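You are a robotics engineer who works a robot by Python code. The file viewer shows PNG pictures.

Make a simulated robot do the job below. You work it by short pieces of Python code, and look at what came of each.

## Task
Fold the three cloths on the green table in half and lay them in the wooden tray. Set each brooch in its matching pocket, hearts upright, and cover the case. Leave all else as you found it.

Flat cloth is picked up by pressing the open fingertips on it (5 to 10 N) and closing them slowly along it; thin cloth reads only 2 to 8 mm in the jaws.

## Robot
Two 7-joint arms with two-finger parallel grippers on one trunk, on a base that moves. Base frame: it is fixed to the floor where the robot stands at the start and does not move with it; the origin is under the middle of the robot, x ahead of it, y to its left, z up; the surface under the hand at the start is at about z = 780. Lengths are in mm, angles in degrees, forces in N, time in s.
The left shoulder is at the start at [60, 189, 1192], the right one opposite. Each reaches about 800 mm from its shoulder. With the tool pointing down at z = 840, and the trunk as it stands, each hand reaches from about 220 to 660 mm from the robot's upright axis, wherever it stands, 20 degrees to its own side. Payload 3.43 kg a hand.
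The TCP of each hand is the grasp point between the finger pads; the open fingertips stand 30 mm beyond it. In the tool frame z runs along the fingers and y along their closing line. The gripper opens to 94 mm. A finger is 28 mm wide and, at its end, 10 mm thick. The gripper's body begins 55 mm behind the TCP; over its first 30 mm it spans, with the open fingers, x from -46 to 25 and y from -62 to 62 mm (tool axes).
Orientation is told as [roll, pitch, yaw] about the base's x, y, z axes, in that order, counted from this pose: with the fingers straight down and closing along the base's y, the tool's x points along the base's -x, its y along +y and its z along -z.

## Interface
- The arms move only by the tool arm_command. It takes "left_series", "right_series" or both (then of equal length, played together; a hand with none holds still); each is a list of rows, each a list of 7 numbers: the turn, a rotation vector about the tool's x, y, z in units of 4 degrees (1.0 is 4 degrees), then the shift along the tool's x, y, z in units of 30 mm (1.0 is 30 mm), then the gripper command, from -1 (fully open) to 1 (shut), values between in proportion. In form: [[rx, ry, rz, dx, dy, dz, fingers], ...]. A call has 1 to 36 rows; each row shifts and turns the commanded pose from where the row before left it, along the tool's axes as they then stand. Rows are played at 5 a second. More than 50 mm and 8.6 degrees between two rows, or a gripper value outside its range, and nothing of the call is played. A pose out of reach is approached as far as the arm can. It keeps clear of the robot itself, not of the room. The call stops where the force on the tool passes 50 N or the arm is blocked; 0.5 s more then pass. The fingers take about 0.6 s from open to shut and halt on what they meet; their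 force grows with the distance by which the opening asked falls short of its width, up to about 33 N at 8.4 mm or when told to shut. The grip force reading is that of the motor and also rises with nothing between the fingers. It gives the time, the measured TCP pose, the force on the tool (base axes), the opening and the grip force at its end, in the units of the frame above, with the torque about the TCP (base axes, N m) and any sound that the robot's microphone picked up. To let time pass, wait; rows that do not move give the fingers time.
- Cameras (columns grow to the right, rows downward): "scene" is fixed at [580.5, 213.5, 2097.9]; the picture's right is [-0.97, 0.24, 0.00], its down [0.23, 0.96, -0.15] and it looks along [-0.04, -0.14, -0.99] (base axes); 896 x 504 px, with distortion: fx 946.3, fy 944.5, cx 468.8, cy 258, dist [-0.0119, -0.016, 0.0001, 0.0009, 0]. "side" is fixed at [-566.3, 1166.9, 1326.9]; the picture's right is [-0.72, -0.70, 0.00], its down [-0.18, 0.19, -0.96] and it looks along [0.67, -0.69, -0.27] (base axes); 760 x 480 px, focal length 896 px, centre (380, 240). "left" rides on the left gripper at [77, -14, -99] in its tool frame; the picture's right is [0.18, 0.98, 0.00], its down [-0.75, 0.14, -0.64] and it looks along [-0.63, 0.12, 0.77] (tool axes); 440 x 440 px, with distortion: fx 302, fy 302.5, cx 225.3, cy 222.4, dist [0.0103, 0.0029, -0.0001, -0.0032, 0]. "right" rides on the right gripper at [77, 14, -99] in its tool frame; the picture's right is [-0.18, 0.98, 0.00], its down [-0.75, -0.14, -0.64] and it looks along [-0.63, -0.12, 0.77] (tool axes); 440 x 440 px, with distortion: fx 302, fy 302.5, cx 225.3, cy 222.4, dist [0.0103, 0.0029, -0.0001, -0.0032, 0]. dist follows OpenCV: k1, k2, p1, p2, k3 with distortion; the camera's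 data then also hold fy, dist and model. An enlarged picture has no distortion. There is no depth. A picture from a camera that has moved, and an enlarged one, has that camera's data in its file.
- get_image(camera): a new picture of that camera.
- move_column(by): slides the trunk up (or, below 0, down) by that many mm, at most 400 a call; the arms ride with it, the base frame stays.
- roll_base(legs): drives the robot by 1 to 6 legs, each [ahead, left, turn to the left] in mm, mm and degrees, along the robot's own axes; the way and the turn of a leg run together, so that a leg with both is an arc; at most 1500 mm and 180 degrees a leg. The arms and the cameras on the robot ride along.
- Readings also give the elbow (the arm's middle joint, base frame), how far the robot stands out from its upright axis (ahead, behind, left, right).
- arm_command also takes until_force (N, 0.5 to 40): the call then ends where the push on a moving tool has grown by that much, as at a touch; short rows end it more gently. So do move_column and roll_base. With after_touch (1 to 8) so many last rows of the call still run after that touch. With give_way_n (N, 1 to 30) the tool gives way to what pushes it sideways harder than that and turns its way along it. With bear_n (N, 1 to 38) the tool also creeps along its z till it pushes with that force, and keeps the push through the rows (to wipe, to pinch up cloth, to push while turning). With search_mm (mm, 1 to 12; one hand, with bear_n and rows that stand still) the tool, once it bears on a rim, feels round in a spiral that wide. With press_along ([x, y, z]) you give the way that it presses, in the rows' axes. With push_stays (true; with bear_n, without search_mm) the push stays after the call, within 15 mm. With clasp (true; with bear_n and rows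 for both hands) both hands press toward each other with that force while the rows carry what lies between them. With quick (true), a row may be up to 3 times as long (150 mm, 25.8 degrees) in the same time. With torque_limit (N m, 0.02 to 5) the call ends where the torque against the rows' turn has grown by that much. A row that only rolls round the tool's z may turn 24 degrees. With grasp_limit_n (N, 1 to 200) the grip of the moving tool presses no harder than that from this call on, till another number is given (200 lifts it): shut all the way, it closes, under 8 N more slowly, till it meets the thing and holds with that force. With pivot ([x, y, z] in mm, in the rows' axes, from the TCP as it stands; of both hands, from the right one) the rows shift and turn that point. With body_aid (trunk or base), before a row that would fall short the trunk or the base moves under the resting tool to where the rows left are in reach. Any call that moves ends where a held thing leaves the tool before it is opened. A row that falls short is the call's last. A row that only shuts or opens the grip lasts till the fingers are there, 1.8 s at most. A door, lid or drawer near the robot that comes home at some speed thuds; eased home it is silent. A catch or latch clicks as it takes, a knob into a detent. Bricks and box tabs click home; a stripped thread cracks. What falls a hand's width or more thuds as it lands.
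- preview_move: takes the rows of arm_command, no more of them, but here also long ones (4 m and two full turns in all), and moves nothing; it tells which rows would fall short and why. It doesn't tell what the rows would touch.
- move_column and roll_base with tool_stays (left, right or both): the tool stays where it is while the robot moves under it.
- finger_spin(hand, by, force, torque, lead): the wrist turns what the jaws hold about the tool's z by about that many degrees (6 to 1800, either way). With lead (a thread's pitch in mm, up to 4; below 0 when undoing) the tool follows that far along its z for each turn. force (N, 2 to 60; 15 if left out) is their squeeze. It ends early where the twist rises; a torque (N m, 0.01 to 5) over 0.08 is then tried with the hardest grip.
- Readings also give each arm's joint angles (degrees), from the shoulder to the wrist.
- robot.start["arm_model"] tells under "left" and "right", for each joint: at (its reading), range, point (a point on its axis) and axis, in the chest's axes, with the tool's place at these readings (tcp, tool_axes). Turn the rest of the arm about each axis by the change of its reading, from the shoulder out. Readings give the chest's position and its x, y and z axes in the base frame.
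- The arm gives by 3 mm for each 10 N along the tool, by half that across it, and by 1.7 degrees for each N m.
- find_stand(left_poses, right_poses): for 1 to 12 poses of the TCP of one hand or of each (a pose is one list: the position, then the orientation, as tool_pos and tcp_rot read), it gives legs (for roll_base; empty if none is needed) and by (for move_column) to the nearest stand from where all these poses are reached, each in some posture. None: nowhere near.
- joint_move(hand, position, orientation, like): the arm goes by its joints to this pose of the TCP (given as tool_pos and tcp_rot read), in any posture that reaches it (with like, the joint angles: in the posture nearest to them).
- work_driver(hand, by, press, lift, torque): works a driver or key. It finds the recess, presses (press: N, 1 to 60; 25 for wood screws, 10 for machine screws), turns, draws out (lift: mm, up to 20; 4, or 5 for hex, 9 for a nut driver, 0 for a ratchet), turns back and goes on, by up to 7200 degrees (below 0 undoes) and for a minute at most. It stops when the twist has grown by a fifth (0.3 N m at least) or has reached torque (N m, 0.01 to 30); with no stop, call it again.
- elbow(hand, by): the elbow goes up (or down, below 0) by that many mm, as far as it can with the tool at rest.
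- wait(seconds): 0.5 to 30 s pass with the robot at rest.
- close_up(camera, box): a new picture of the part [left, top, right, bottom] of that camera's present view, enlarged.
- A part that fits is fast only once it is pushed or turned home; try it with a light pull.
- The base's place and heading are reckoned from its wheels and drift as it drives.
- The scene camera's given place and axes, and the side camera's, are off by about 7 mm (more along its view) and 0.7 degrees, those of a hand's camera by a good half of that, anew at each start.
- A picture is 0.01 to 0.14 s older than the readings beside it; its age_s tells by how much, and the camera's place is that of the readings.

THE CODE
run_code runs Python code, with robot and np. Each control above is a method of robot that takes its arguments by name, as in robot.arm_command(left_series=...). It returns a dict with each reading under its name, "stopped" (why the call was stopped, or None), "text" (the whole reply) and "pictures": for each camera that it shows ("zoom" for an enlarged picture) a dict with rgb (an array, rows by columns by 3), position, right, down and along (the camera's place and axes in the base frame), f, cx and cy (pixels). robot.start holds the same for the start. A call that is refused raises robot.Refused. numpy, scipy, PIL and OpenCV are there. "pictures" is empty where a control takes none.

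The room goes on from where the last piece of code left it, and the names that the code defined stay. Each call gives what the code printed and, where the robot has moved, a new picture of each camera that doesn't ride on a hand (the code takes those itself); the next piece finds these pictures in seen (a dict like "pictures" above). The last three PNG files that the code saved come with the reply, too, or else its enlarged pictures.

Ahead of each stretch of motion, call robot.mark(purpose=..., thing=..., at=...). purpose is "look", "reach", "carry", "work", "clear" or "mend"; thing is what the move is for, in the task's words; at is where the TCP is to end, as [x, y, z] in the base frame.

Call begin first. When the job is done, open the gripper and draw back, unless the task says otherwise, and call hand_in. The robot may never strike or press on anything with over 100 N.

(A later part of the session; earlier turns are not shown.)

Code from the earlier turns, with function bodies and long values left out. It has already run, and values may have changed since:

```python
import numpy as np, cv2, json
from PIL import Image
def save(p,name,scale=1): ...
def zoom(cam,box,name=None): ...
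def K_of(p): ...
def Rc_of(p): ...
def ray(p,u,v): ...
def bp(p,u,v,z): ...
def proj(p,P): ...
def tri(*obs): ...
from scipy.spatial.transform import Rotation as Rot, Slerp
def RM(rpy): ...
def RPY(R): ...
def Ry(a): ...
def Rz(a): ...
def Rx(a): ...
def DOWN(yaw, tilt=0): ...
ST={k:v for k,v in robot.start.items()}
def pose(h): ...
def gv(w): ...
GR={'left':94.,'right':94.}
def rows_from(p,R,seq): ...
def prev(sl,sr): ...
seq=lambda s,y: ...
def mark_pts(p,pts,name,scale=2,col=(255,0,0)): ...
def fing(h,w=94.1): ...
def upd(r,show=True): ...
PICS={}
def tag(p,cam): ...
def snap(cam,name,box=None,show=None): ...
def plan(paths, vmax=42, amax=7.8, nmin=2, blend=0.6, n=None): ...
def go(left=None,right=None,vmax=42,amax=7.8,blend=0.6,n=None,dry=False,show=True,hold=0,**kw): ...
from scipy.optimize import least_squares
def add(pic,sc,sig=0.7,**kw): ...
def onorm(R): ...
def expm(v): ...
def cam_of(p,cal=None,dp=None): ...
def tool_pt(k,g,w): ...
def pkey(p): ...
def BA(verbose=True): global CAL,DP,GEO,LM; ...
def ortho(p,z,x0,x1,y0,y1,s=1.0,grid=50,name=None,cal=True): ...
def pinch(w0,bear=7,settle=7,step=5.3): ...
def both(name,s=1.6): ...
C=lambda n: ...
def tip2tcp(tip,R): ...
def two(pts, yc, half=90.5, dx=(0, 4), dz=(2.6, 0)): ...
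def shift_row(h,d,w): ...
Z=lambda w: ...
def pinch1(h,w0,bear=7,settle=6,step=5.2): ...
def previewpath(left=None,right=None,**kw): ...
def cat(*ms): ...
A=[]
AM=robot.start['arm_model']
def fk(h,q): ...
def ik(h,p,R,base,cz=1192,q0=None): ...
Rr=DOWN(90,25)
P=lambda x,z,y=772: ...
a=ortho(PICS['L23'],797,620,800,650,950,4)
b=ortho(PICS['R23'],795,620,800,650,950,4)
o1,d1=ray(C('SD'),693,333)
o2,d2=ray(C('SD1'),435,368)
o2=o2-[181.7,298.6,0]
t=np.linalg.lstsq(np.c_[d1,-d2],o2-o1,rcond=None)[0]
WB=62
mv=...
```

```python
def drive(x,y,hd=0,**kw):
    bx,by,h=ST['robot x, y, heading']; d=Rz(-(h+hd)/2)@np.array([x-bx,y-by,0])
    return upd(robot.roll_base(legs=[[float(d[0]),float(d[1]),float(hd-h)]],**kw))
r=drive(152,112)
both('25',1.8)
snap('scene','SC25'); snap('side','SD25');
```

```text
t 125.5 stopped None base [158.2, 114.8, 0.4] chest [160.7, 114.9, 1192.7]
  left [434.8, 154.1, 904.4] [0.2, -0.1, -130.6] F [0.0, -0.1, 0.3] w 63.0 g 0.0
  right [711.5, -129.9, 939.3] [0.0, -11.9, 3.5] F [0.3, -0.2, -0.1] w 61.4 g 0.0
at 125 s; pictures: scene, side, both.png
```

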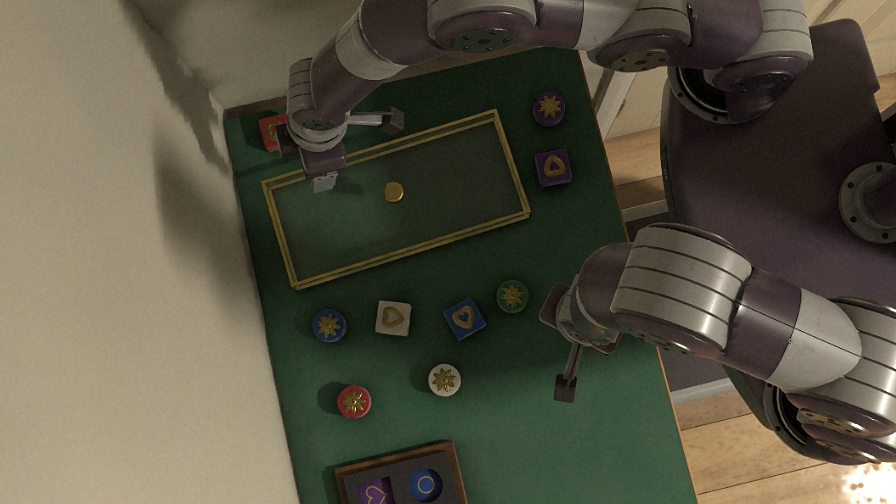

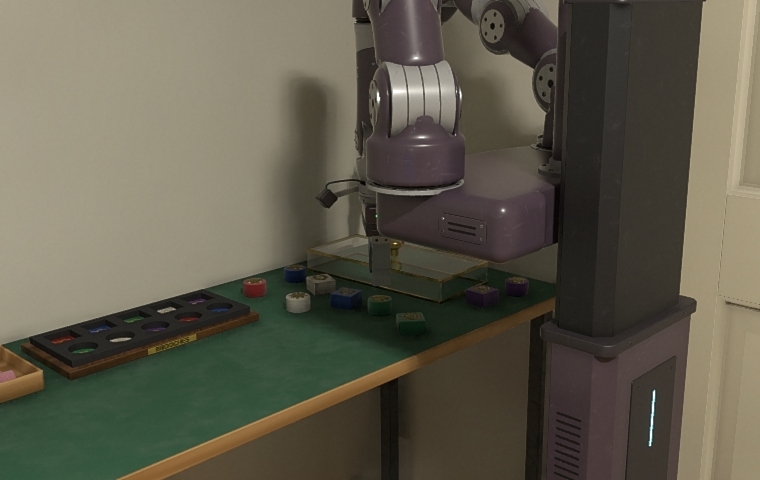

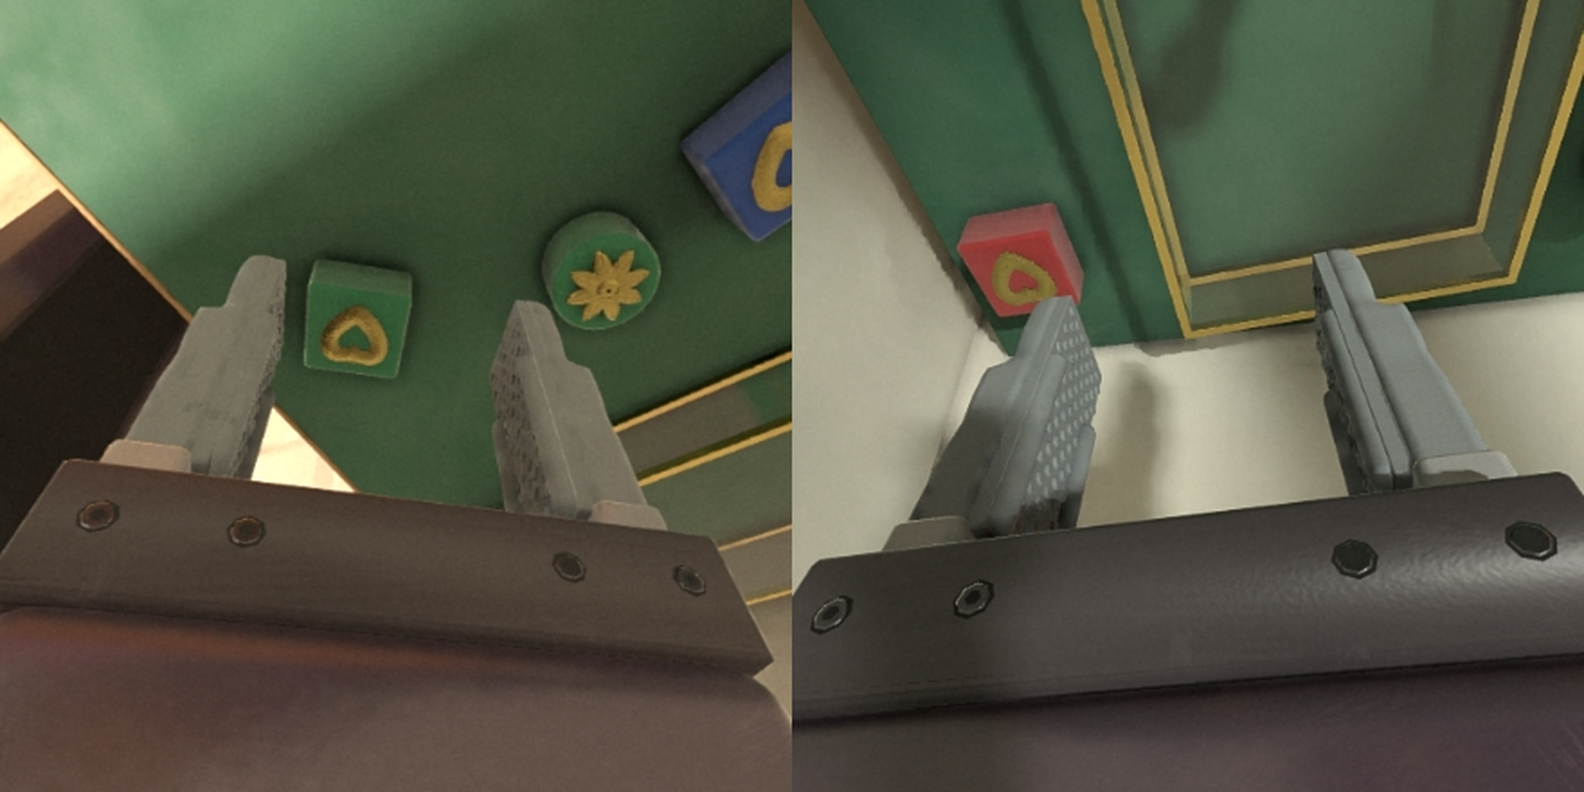

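```python
a=snap('left','L25z',[150,125,250,225]); b=snap('right','R25z',[80,100,175,195])
save(np.hstack([a['rgb'],b['rgb']]),'both.png',1.8)
a=ortho(PICS['L25z'],805,350,450,60,160,6,grid=10); b=ortho(PICS['R25z'],803,720,820,-280,-180,6,grid=10)
Image.fromarray(np.hstack([a,b])).save('o1.png')
save(np.hstack([PICS['R24a']['rgb'],PICS['R24b']['rgb']]),'o2.png',1.8)
```

```text
at 125 s; pictures: both.png, o1.png, o2.png
```

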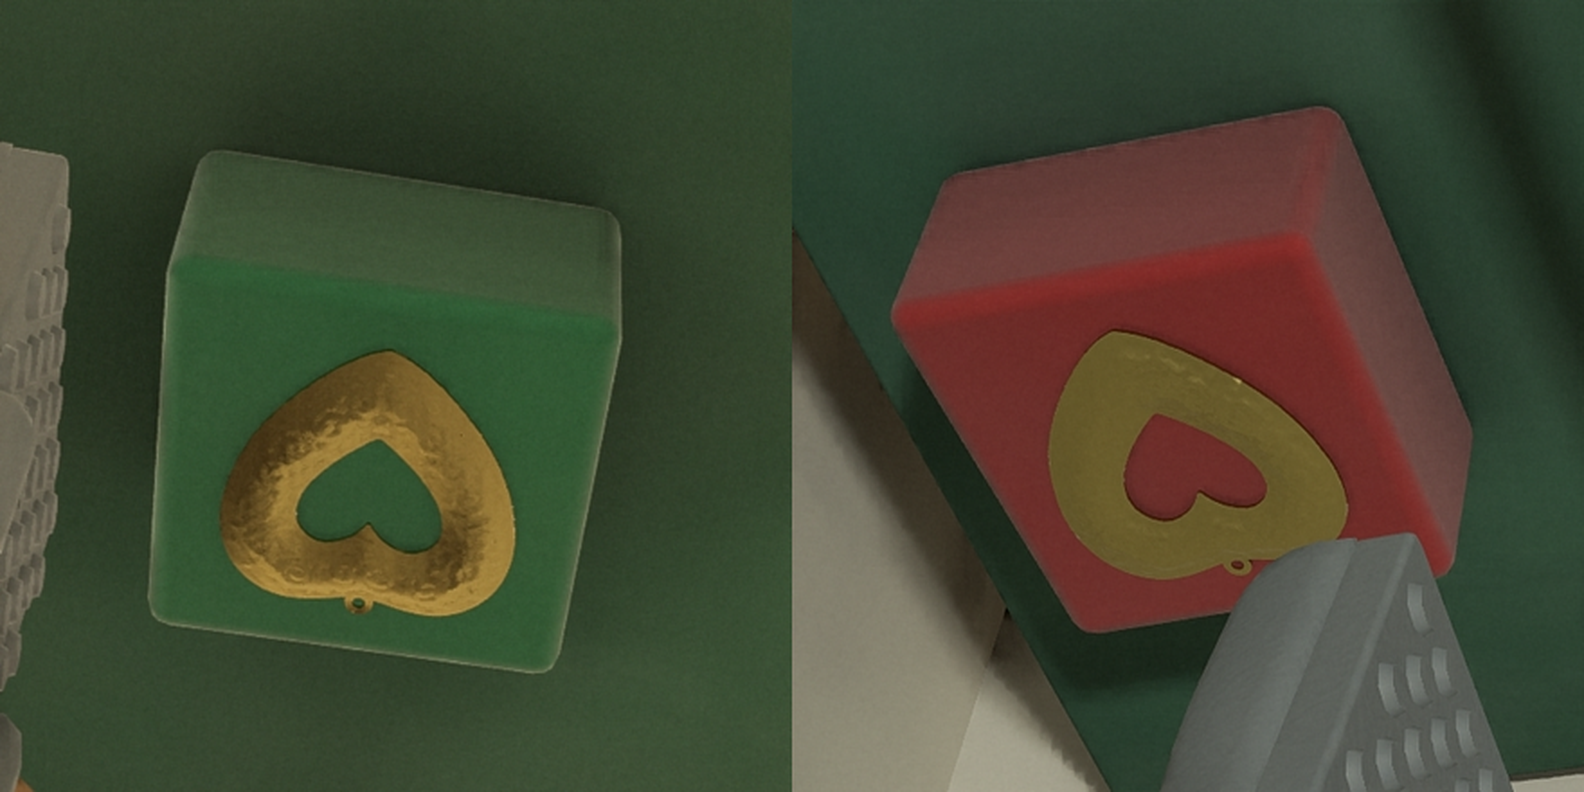

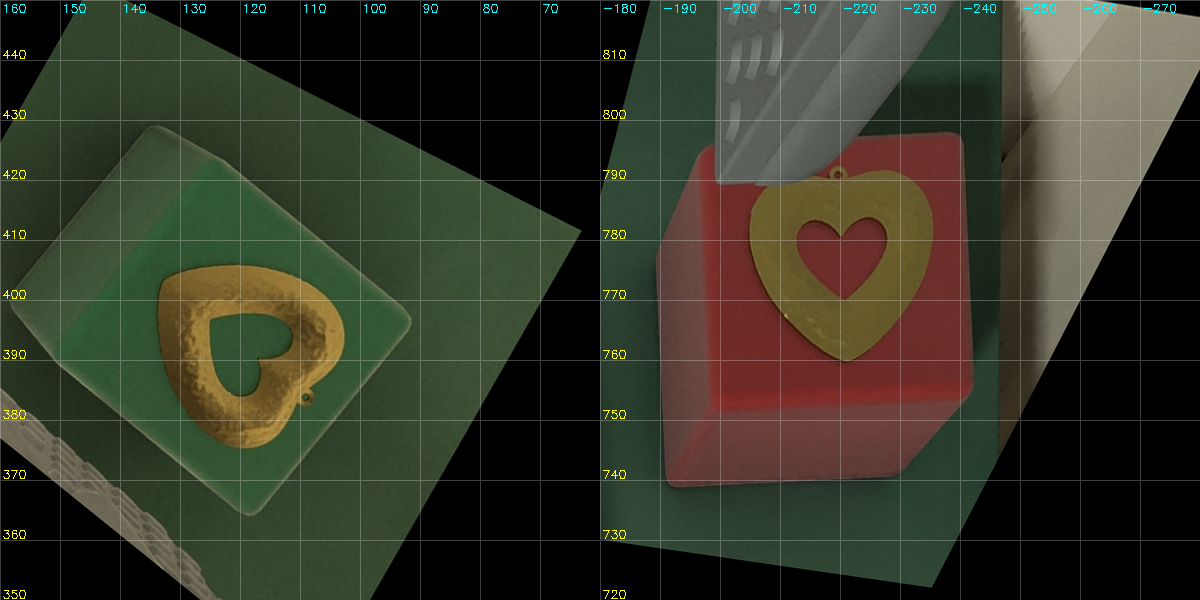

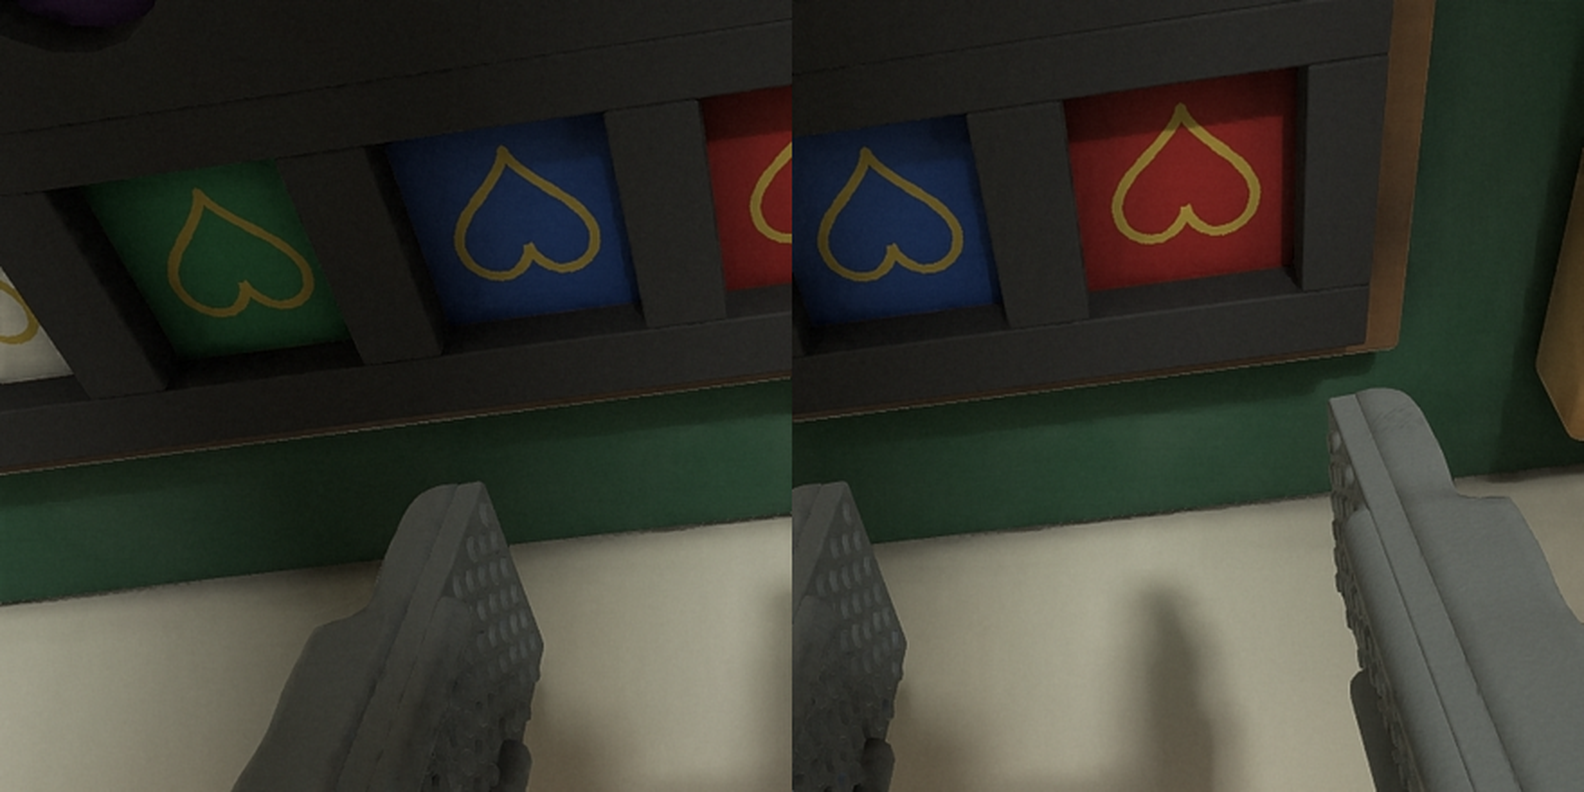

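```python
from scipy.ndimage import map_coordinates, gaussian_filter
from scipy.spatial import ConvexHull
def prep(p,sig=1.0):
    if '_g' not in p:
        im=np.asarray(p['rgb']).astype(np.float32)
        p['_g']=gaussian_filter(np.sqrt(im+4)*12,(sig,sig,0))
    return p['_g']
def grip_mask(p,c,extra=None,m=1.0):
    Hh,Ww=p['rgb'].shape[:2]; M=np.zeros((Hh,Ww),np.uint8)
    if 'tp2' not in c: return M
    w=p['w']/2+0.6; boxes=[((-30,25),(-48,48),(-75,-54))]
    for s in(-1,1):
        boxes+= [((-13.5-m,13.5+m),(s*(w-m),s*(w+10+m)),(0,30.3+m)),((-14-m,14+m),(s*(w-1.5-m),s*(w+15+m)),(-56,6+m))]
    hulls=[[c['tp2']+c['tR2']@np.array([x,y,z]) for x in bx for y in by for z in bz] for bx,by,bz in boxes]
    for Hs in hulls+(extra or []):
        uv=proj({k:v for k,v in c.items() if k!='dist'},Hs)
        cv2.fillConvexPoly(M,cv2.convexHull(np.round(np.clip(uv,-2e4,2e4)).astype(np.int32)),1)
    if len(M):  # all beyond the rail
        uv=proj({k:v for k,v in c.items() if k!='dist'},[c['tp2']+c['tR2']@np.array([x,y,z]) for x,z in((25,-54),(40,-100)) for y in(-50,50)])
        cv2.fillConvexPoly(M,cv2.convexHull(np.round(np.clip(uv,-2e4,2e4)).astype(np.int32)),1)
    return M
def find_edges(p,uv,nrm,rng,M=None,thr=2.0):
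    g=prep(p); s=np.arange(-rng-1,rng+1.01,.5); Hh,Ww=g.shape[:2]; tan=np.c_[-nrm[:,1],nrm[:,0]]
    prof=0
    for o in(-1.5,0,1.5):
        X=uv[:,None,:]+s[None,:,None]*nrm[:,None,:]+o*tan[:,None,:]-.5
        prof=prof+np.stack([map_coordinates(g[...,k],[X[...,1],X[...,0]],order=1,mode='nearest') for k in range(3)],-1)/3
    d=np.linalg.norm(prof[:,2:]-prof[:,:-2],axis=2); ss=s[1:-1]
    k=np.argmax(d*np.exp(-.5*(ss/(1.2*rng))**2),1); k=np.clip(k,1,len(ss)-2); i=np.arange(len(uv))
    a,b,c=d[i,k-1],d[i,k],d[i,k+1]; off=ss[k]+.5*np.clip(.5*(a-c)/(a-2*b+c-1e-9),-1,1)
    ok=(b>thr)&(uv[:,0]>3)&(uv[:,0]<Ww-3)&(uv[:,1]>3)&(uv[:,1]<Hh-3)&(k>1)&(k<len(ss)-2)
    if M is not None:
        for o in(-.6*rng,0,.6*rng):
            q=np.clip(np.round(uv+o*nrm).astype(int),0,[Ww-1,Hh-1]); ok&=M[q[:,1],q[:,0]]==0
    return uv+off[:,None]*nrm,ok
def edge_fit(pics,model,x0,sig,rngs=(3,2,1.2,.8,.6),extra=None,name=None,scale=1.6):
    # model(x,campos)-> points(N,3), tangents(N,3), valid(N) ; rngs in mm
    x=np.array(x0,float); x0=x.copy(); sig=np.array(sig,float); free=sig>0
    cams=[cam_of(p) for p in pics]; Ms=[grip_mask(p,c,extra) for p,c in zip(pics,cams)]
    for rg in rngs:
        data=[]
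        for p,c,M in zip(pics,cams,Ms):
            P,T,V=model(x,c['position']); uv=proj(c,P); t=proj(c,P+.1*T)-uv; t/=np.linalg.norm(t,axis=1)[:,None]+1e-12
            n=np.c_[-t[:,1],t[:,0]]; ppm=c['f']/np.median((P-c['position'])@c['along'])
            e,ok=find_edges(p,uv,n,max(2,rg*ppm),M); ok&=V; data.append((c,e,n,ok,ppm))
        def res(y):
            z=x.copy(); z[free]=y
            return np.concatenate([((proj(c,model(z,c['position'])[0])-e)*n).sum(1)[ok]/ppm/.3 for c,e,n,ok,ppm in data]+[(y-x0[free])/sig[free]*2])
        s=least_squares(res,x[free],loss='cauchy',f_scale=max(.6,rg*.8),max_nfev=15); x[free]=s.x
    rr=res(x[free])[:-free.sum()]*.3
    info=dict(n=len(rr),inl=int((abs(rr)<.35).sum()),med=round(float(np.median(abs(rr))),2) if len(rr) else None)
    ims=[]
    for p,(c,e,n,ok,ppm) in zip(pics,data):
        im=cv2.resize(np.asarray(p['rgb']).astype(np.uint8),None,fx=scale,fy=scale,interpolation=cv2.INTER_CUBIC)
        im=np.clip(255*(im/255.)**.7,0,255).astype(np.uint8)
        for (u,v),o in zip(proj(c,model(x,c['position'])[0]),ok):
            if o: cv2.circle(im,(int(u*scale),int(v*scale)),1,(255,0,255),-1)
        ims.append(im)
    info['im']=np.hstack(ims) if len({i.shape[0] for i in ims})==1 else ims[0]
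    if name: Image.fromarray(info['im']).save(name)
    return x,info
RB=2.0
def brooch_model(kind,frame=None):
    # x=[cx,cy,z0,yaw,a,h,tiltx,tilty]; frame=(origin,R) if given in another frame
    def f(x,cp):
        R=Rz(x[3])@Rx(x[6])@Ry(x[7]); o=np.array(x[:3]); a=x[4]/2-RB; h=x[5]
        if frame is not None: o=frame[0]+frame[1]@o; R=frame[1]@R
        c=R.T@(cp-o); P=[];T=[];N1=[];N2=[]
        if kind=='sq':
            s=np.linspace(-.92,.92,14)[:,None]
            for ax in(np.array([1.,0,0]),np.array([0,1.,0]),np.array([-1.,0,0]),np.array([0,-1.,0])):
                t=np.cross([0,0,1],ax)
                for z,nz in((RB,-1),(h-RB,1)):
                    P.append(ax*a+t*a*s+[0,0,z]); T.append(np.tile(t,(14,1))); N1.append(np.tile(ax,(14,1))); N2.append(np.tile([0,0,nz],(14,1)))
                zz=np.linspace(RB+1,h-RB-1,7)[:,None]
                P.append((ax+t)*a+zz*[0,0,1]); T.append(np.tile([0,0,1.],(7,1))); N1.append(np.tile(ax,(7,1))); N2.append(np.tile(t,(7,1)))
            P,T,N1,N2=map(np.vstack,(P,T,N1,N2))
        else:
            th=np.radians(np.arange(0,360,6.)); ax=np.c_[np.cos(th),np.sin(th),0*th]; t=np.c_[-np.sin(th),np.cos(th),0*th]
            P=np.vstack([ax*a+[0,0,RB],ax*a+[0,0,h-RB]]); T=np.vstack([t,t]); N1=np.vstack([ax,ax]); N2=np.vstack([np.tile([0,0,-1.],(60,1)),np.tile([0,0,1.],(60,1))])
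        v=P-c; n=np.cross(T,v); n/=np.linalg.norm(n,axis=1)[:,None]; n*=np.sign((n*(N1+N2)).sum(1)+1e-9)[:,None]
        V=((n*N1).sum(1)>-.02)&((n*N2).sum(1)>-.02)
        P=P+RB*n
        if kind!='sq':
            d=np.hypot(c[0],c[1]); ph=np.arctan2(c[1],c[0]); al=np.arccos(min(1,(a+RB)/d)); zz=np.linspace(RB+1,h-RB-1,7)
            for sg in(-1,1):
                P=np.vstack([P,np.c_[np.full(7,(a+RB)*np.cos(ph+sg*al)),np.full(7,(a+RB)*np.sin(ph+sg*al)),zz]]); T=np.vstack([T,np.tile([0,0,1.],(7,1))]); V=np.r_[V,np.full(7,al>.1)]
        return o+P@R.T,T@R.T,V
    return f
xg,ig=edge_fit([PICS['L25z']],brooch_model('sq'),[394,121.5,782.5,-130,44,24,0,0],[5,5,0,5,2,2,0,0])
xr,ir=edge_fit([PICS['R25z']],brooch_model('sq'),[774,-219,780,3,44,24,0,0],[5,5,0,5,2,2,0,0])
print(xg,xr,[{k:v for k,v in i.items() if k!='im'} for i in(ig,ir)])
Image.fromarray(np.hstack([ig['im'],ir['im']])).save('o1.png')
```

```text
[ 394.4   122.    782.5  -129.37   43.66   25.36    0.      0.  ] [ 773.76 -218.75  780.      2.73   43.77   26.05    0.      0.  ] [{'n': 70, 'inl': 70, 'med': 0.03}, {'n': 59, 'inl': 59, 'med': 0.02}]
at 125 s; pictures: o1.png
```

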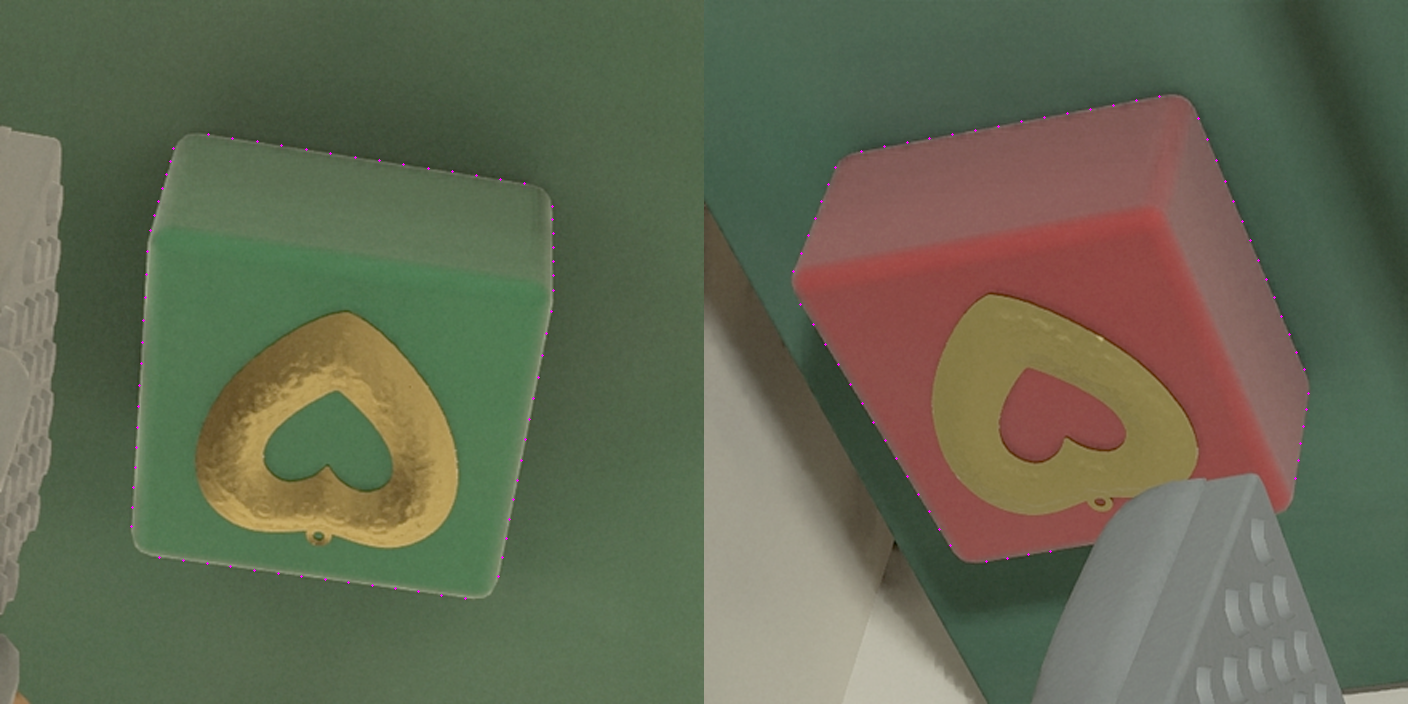

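```python
FILLED=set()
RCOL=['blue','red','purple','white','green']; SCOL=['purple','white','green','blue','red']
def case_model(x,cp):
    # x=[cx,cy,ztop,yaw,pitch,side,dia,rowhalf,depth,foamx,foamy,tx,ty]
    R=Rz(x[3])@Rx(x[11])@Ry(x[12]); o=np.array(x[:3]); c=R.T@(cp-o); P=[];T=[];V=[]; D=x[8]
    for i in range(5):
        for kind in('sq','rd'):
            pc=np.array([x[7] if kind=='sq' else -x[7],(i-2)*x[4],0])
            if kind=='sq':
                a=x[5]/2; s=np.linspace(-.9,.9,9)[:,None]; Q=[];Tq=[];Nq=[]
                for ax in(np.array([1.,0,0]),np.array([0,1.,0]),np.array([-1.,0,0]),np.array([0,-1.,0])):
                    t=np.cross([0,0,1],ax); Q.append(ax*a+t*a*s); Tq.append(np.tile(t,(9,1))); Nq.append(np.tile(ax,(9,1)))
                Q,Tq,Nq=map(np.vstack,(Q,Tq,Nq)); ins=lambda q:np.abs(q[:,:2]).max(1)-a
            else:
                a=x[6]/2; th=np.radians(np.arange(0,360,12.)); Nq=np.c_[np.cos(th),np.sin(th),0*th]; Q=a*Nq; Tq=np.c_[-np.sin(th),np.cos(th),0*th]; ins=lambda q:np.hypot(q[:,0],q[:,1])-a
            cc=c-pc; F=Q-[0,0,D]; up=F+(cc-F)*(D/(cc[2]+D)); dn=Q-(cc-Q)*(D/cc[2])
            full=(kind,i) in FILLED
            P+=[Q+pc,F+pc]; T+=[Tq,Tq]; V+=[((ins(dn)<-.3)|(ins(dn)>2.5))&(not full),(ins(up)<-2)&(not full)]
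    for ax,L,W in((np.array([1.,0,0]),x[9],x[10]),(np.array([0,1.,0]),x[10],x[9]),(np.array([-1.,0,0]),x[9],x[10]),(np.array([0,-1.,0]),x[10],x[9])):
        t=np.cross([0,0,1],ax); n=50 if abs(ax[0]) else 24; Q=ax*L/2+t*W/2*np.linspace(-.97,.97,n)[:,None]
        facing=c@ax>L/2
        P.append(Q-[0,0,D if facing else 0]); T.append(np.tile(t,(n,1))); V.append(np.full(n,True))
    return o+np.vstack(P)@R.T,np.vstack(T)@R.T,np.concatenate(V)
x0=[708,431,804,0,64.3,47,47,32,12,136,328,0,0]
xc,ic=edge_fit([PICS['R24a'],PICS['R24b']],case_model,x0,[8,8,0,2,0,0,0,0,0,0,0,0,0],rngs=(6,4,3,2))
print(xc,{k:v for k,v in ic.items() if k!='im'})
xc,ic=edge_fit([PICS['R24a'],PICS['R24b']],case_model,xc,[8,8,0,2,2,2,2,2,3,6,6,0,0],name='o1.png')
print(xc,{k:v for k,v in ic.items() if k!='im'})
x0[2]=806
xl,il=edge_fit([PICS['L1a'],PICS['L1b']],case_model,x0,[8,8,0,2,0,0,0,0,0,0,0,0,0],rngs=(6,4,3,2))
xl,il=edge_fit([PICS['L1a'],PICS['L1b']],case_model,xl,[8,8,0,2,2,2,2,2,3,6,6,0,0],name='o2.png',rngs=(3,2,1.5,1,1))
print(xl,{k:v for k,v in il.items() if k!='im'})
```

```text
[711.08 426.92 804.    -0.53  64.3   47.    47.    32.    12.   136.   328.     0.     0.  ] {'n': 232, 'inl': 173, 'med': 0.18}
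[710.49 426.84 804.    -0.51  64.5   46.61  46.62  32.45  11.33 146.7  334.27   0.     0.  ] {'n': 255, 'inl': 254, 'med': 0.04}
[705.36 428.91 806.    -0.45  64.19  46.12  45.75  34.08  11.01 136.55 332.55   0.     0.  ] {'n': 473, 'inl': 434, 'med': 0.09}
at 125 s; pictures: o1.png, o2.png
```

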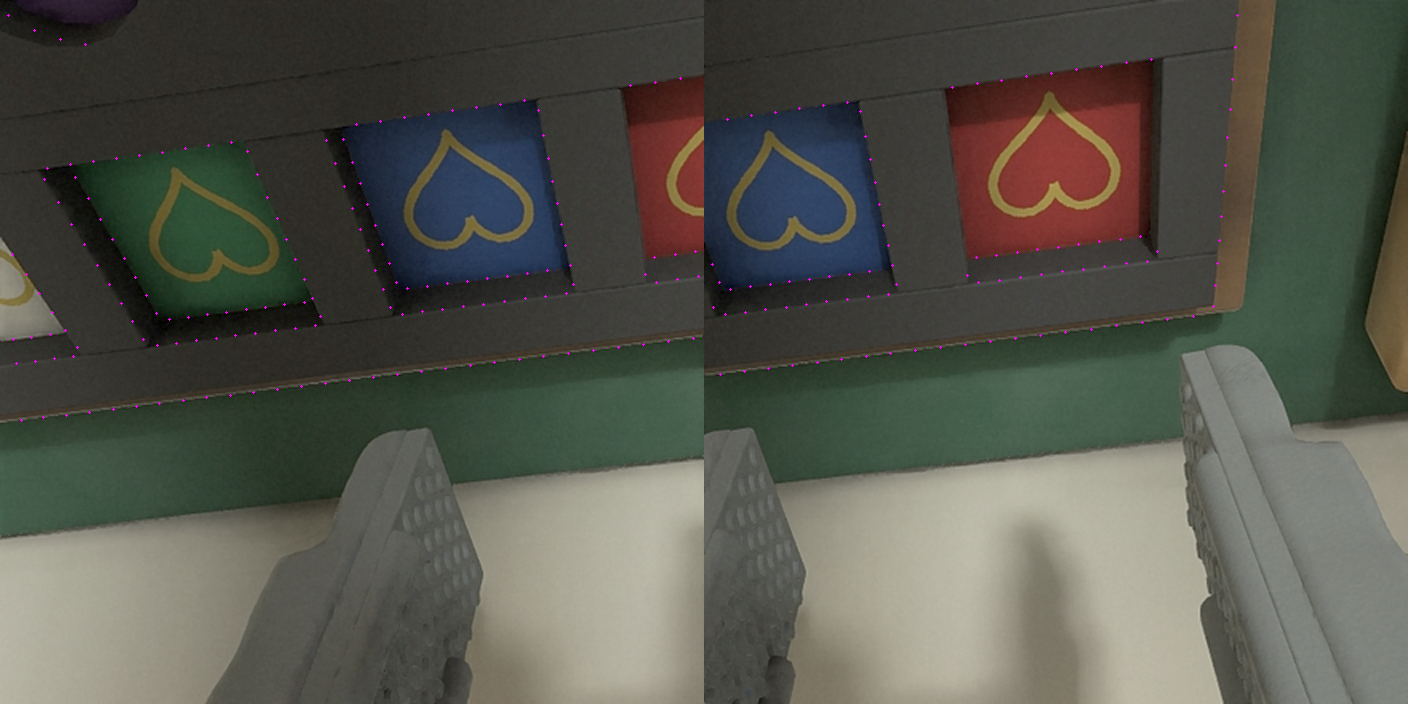

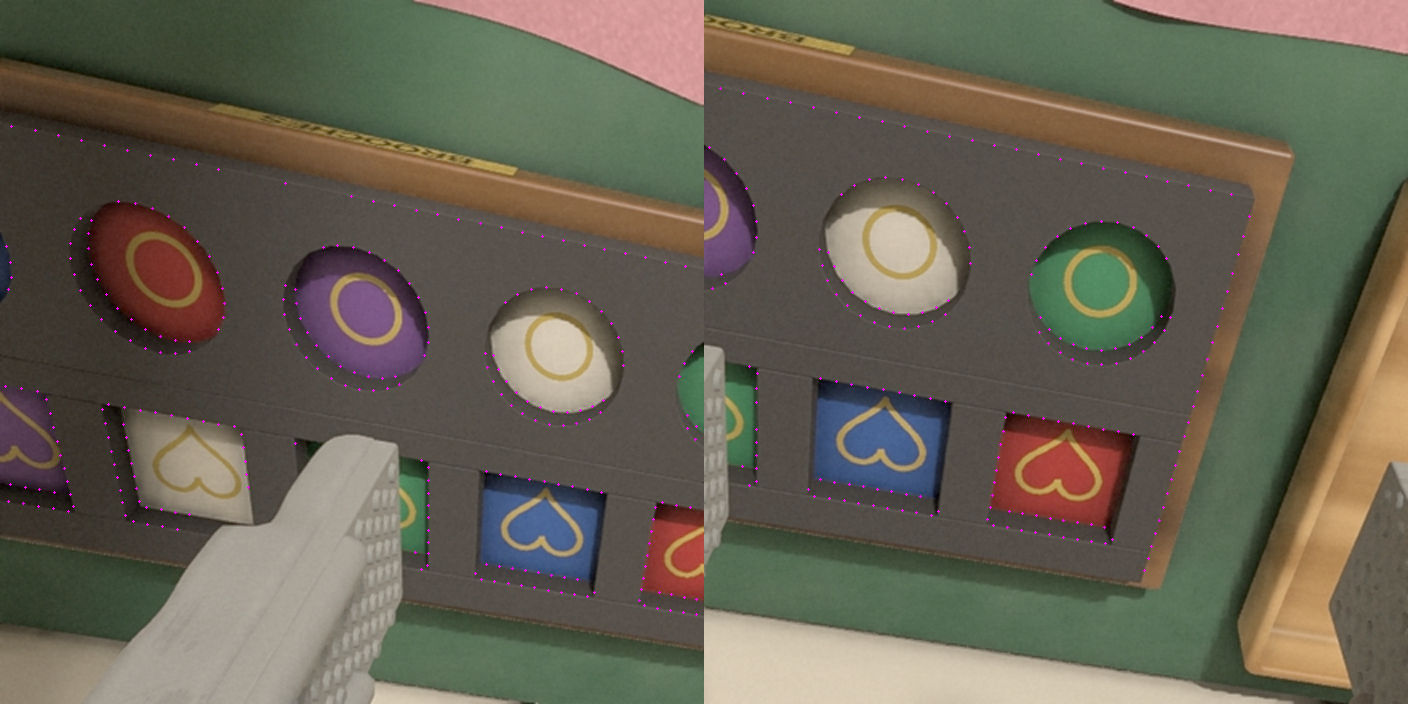

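```python
print('cover corner',bp(C('R25'),(1188-792)/1.8,336/1.8,817))
Rl=DOWN(xg[3]); Rr=Rz(xr[3])@DOWN(0,12)
gl=np.array([xg[0],xg[1],826.5]); gr=tip2tcp([xr[0],xr[1],796.7],Rr)
mv=dict(left=[(gl+[4,4,45],Rl,62),(gl+[0,0,22],Rl,62),(gl,Rl,62)],right=[(gr+[-4,3,55],Rr,60),(gr+[0,0,24],Rr,60),(gr,Rr,60)])
go(**mv,vmax=[35,20,12],dry=True)
```

```text
cover corner [ 813.17 -143.55  817.  ]
9 rows; every row is in reach
at 125 s; pictures: scene, side
```

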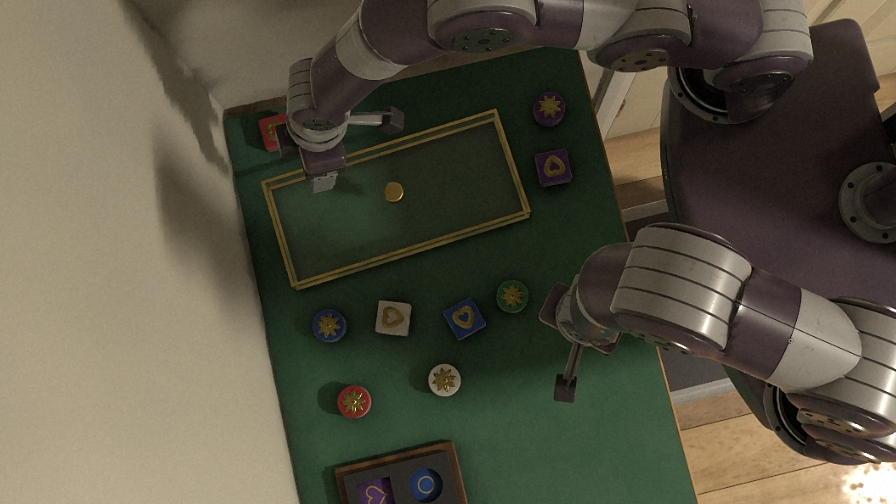

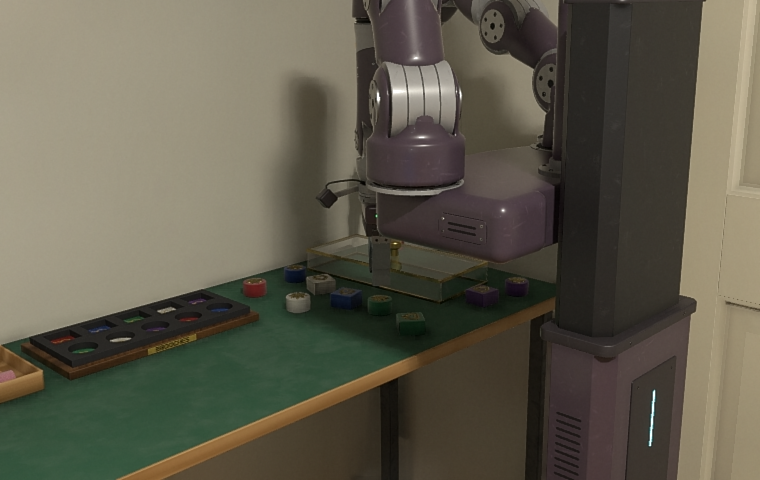

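```python
robot.mark(purpose='reach',thing='red and green heart brooches',at=[float(v) for v in gr.round()])
go(**mv,vmax=[35,20,12])
def box_of(h,pts,pad=12):
    c=cam_of(snap(h,'_tmp')); uv=proj(c,pts); lo=uv.min(0)-pad; hi=uv.max(0)+pad; m=(lo+hi)/2; s=min(220,max((hi-lo).max()/2,40))
    m=np.clip(m,s,440-s); return [int(m[0]-s),int(m[1]-s),int(m[0]+s),int(m[1]+s)]
def fit_brooch(h,kind,x,name,sig=(4,4,3,4),rngs=(3,2,1.2,.8,.6)):
    pts=[np.array(x[:3])+Rz(x[3])@[a,b,z] for a in(-24,24) for b in(-24,24) for z in(0,26)]
    p=snap(h,name,box_of(h,pts))
    y,i=edge_fit([p],brooch_model(kind),[*x[:4],44,26,0,0],[*sig,0,0,0,0],rngs=rngs)
    print(name,y[:4].round(2),{k:v for k,v in i.items() if k!='im'}); return y,i['im']
xg2,a=fit_brooch('left','sq',xg,'Lg'); xr2,b=fit_brooch('right','sq',xr,'Rr')
Image.fromarray(np.hstack([a,b])).save('o1.png')
```

```text
9 rows
t 127.7 stopped None base [158.1, 115.0, 0.4] chest [160.5, 113.6, 1193.8]
  left [394.3, 120.9, 826.4] [-0.1, 0.1, -129.3] F [0.1, 0.1, 0.5] w 63.0 g 0.0
  right [767.6, -220.5, 826.4] [0.1, -12.0, 2.5] F [0.6, -0.3, 0.1] w 61.4 g 0.1
Lg [ 392.95  119.61  779.79 -129.56] {'n': 70, 'inl': 67, 'med': 0.04}
Rr [ 773.01 -219.17  779.66    2.92] {'n': 70, 'inl': 70, 'med': 0.04}
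at 128 s; pictures: scene, side, o1.png
```

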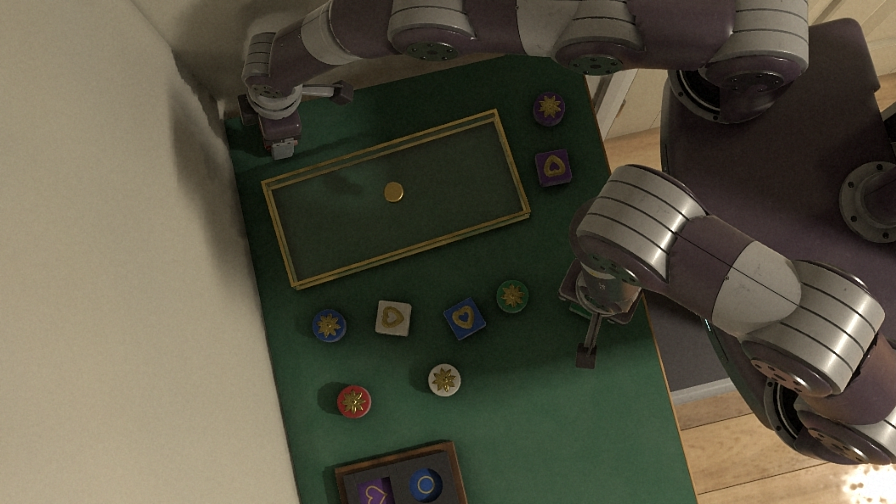

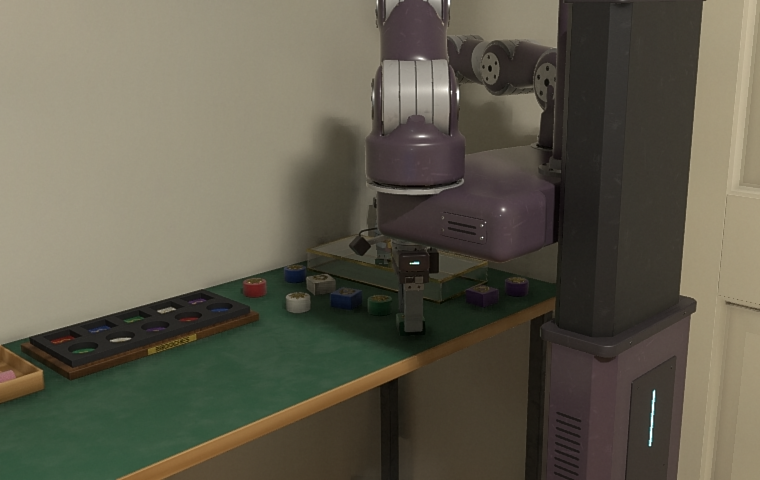

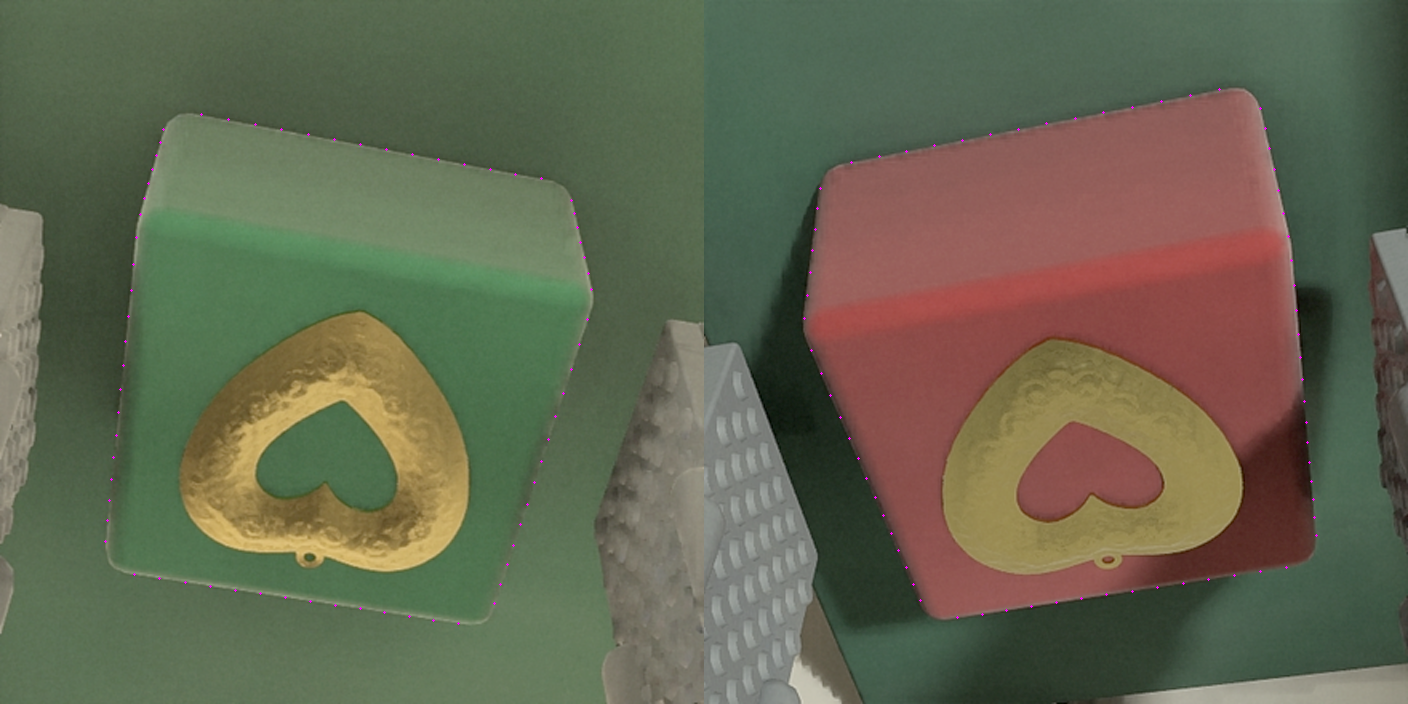

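```python
r=upd(robot.arm_command(left_series=[Z(0)]*2,right_series=[Z(0)]*2)); GR['left']=GR['right']=0
assert 38<ST['left_width']<46 and 38<ST['right_width']<46
robot.mark(purpose='carry',thing='green and red heart brooches',at=[741,430,838])
pl,_=pose('left'); pr,_=pose('right')
mv=dict(left=[(pl+[3,0,45],None),([520,150,885],DOWN(-75)),([645,165,880],DOWN(0))],right=[(pr+[-2,2,60],None),([725,-170,925],DOWN(0,12)),([665,-100,930],DOWN(0,12))])
go(**mv,vmax=[22,40,40],dry=True); go(**mv,vmax=[22,40,40])
both('26',1.6);
```

```text
t 129.5 stopped None base [158.1, 115.0, 0.4] chest [160.5, 113.7, 1193.8]
  left [394.1, 121.1, 826.8] [0.1, 0.3, -129.3] F [0.0, 0.0, 0.3] w 43.0 g 32.7
  right [767.3, -218.7, 826.6] [0.1, -12.3, 2.5] F [0.2, -0.6, 0.2] w 43.0 g 32.9
21 rows; every row is in reach
21 rows
t 134.1 stopped None base [158.1, 115.0, 0.4] chest [160.9, 114.5, 1193.1]
  left [645.5, 165.3, 878.9] [-0.1, 0.1, -0.1] F [0.0, -0.1, 0.3] w 43.0 g 33.0
  right [665.6, -100.4, 930.4] [0.2, -11.6, 0.3] F [0.4, -0.3, 0.4] w 43.0 g 33.0
at 134 s; pictures: scene, side, both.png
```

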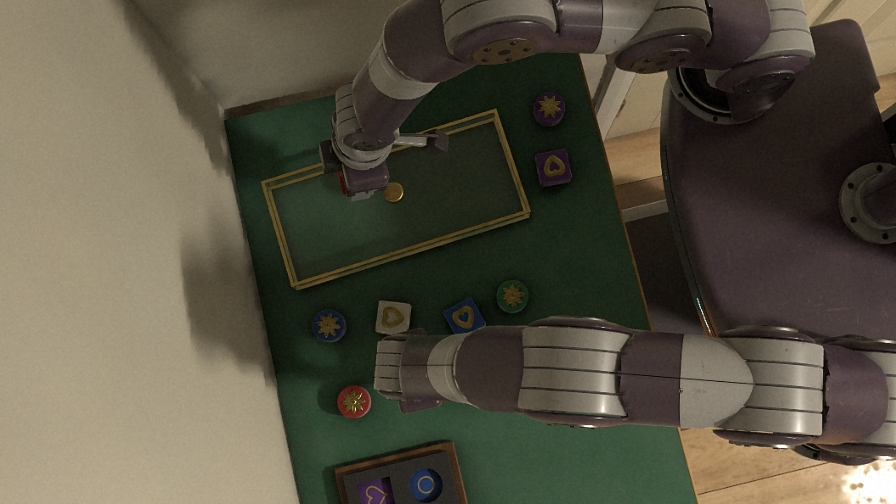

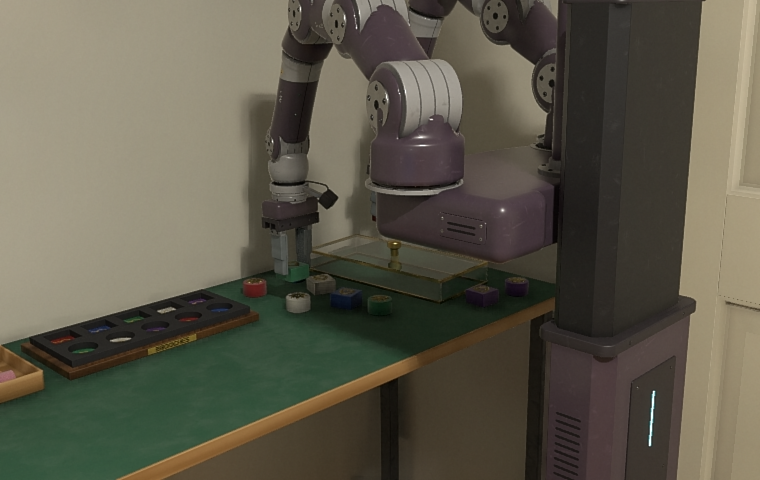

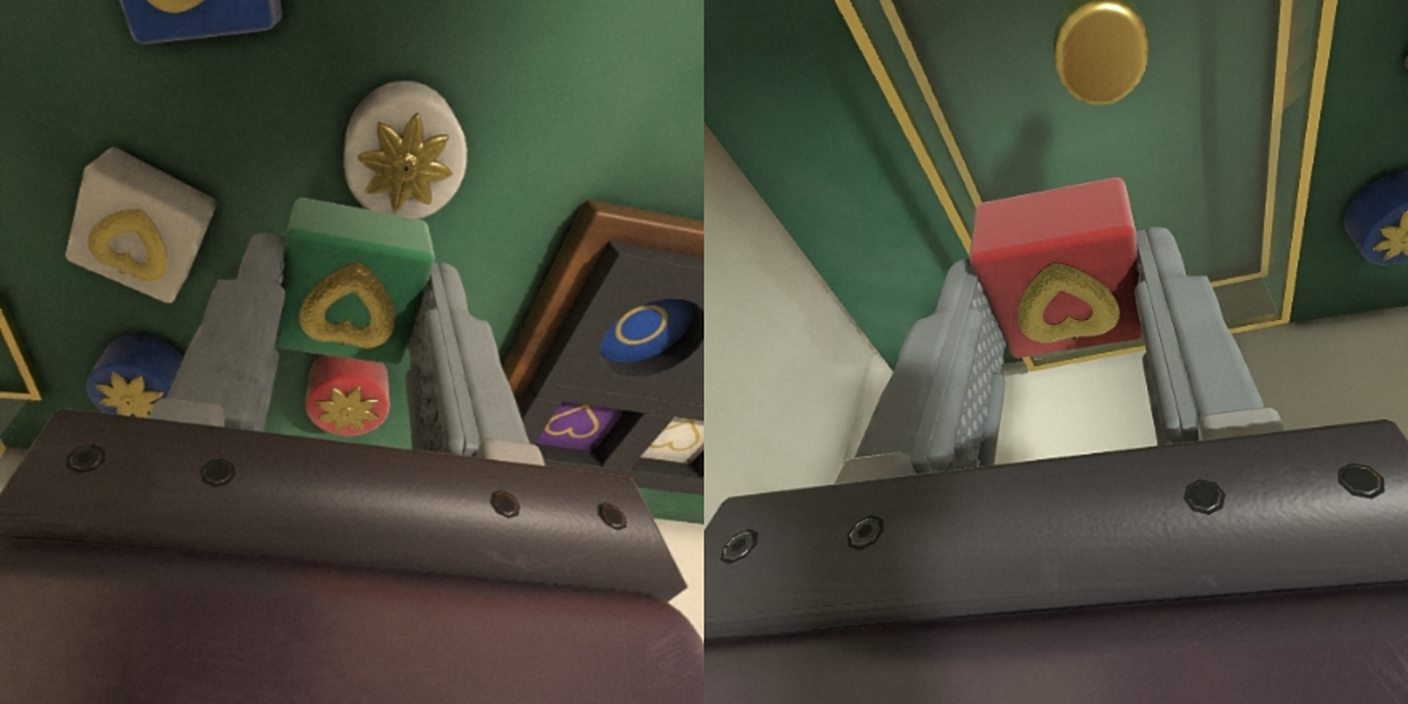

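```python
snap('right','R26a',[60,0,280,220]); snap('right','R26b',[200,0,420,220]); snap('side','SD26cov',[295,220,500,315])
snap('left','L26w',[205,40,305,140])
r=drive(252,382)
both('27',1.8);
```

```text
t 136.5 stopped None base [251.8, 382.8, -0.3] chest [254.2, 382.1, 1193.2]
  left [739.3, 426.4, 878.4] [-0.2, 0.2, -1.0] F [-0.2, 0.0, 0.2] w 43.0 g 32.5
  right [755.8, 161.1, 930.5] [-0.1, -11.8, -0.5] F [0.4, -0.3, -0.3] w 43.0 g 33.0
at 136 s; pictures: scene, side, both.png
```

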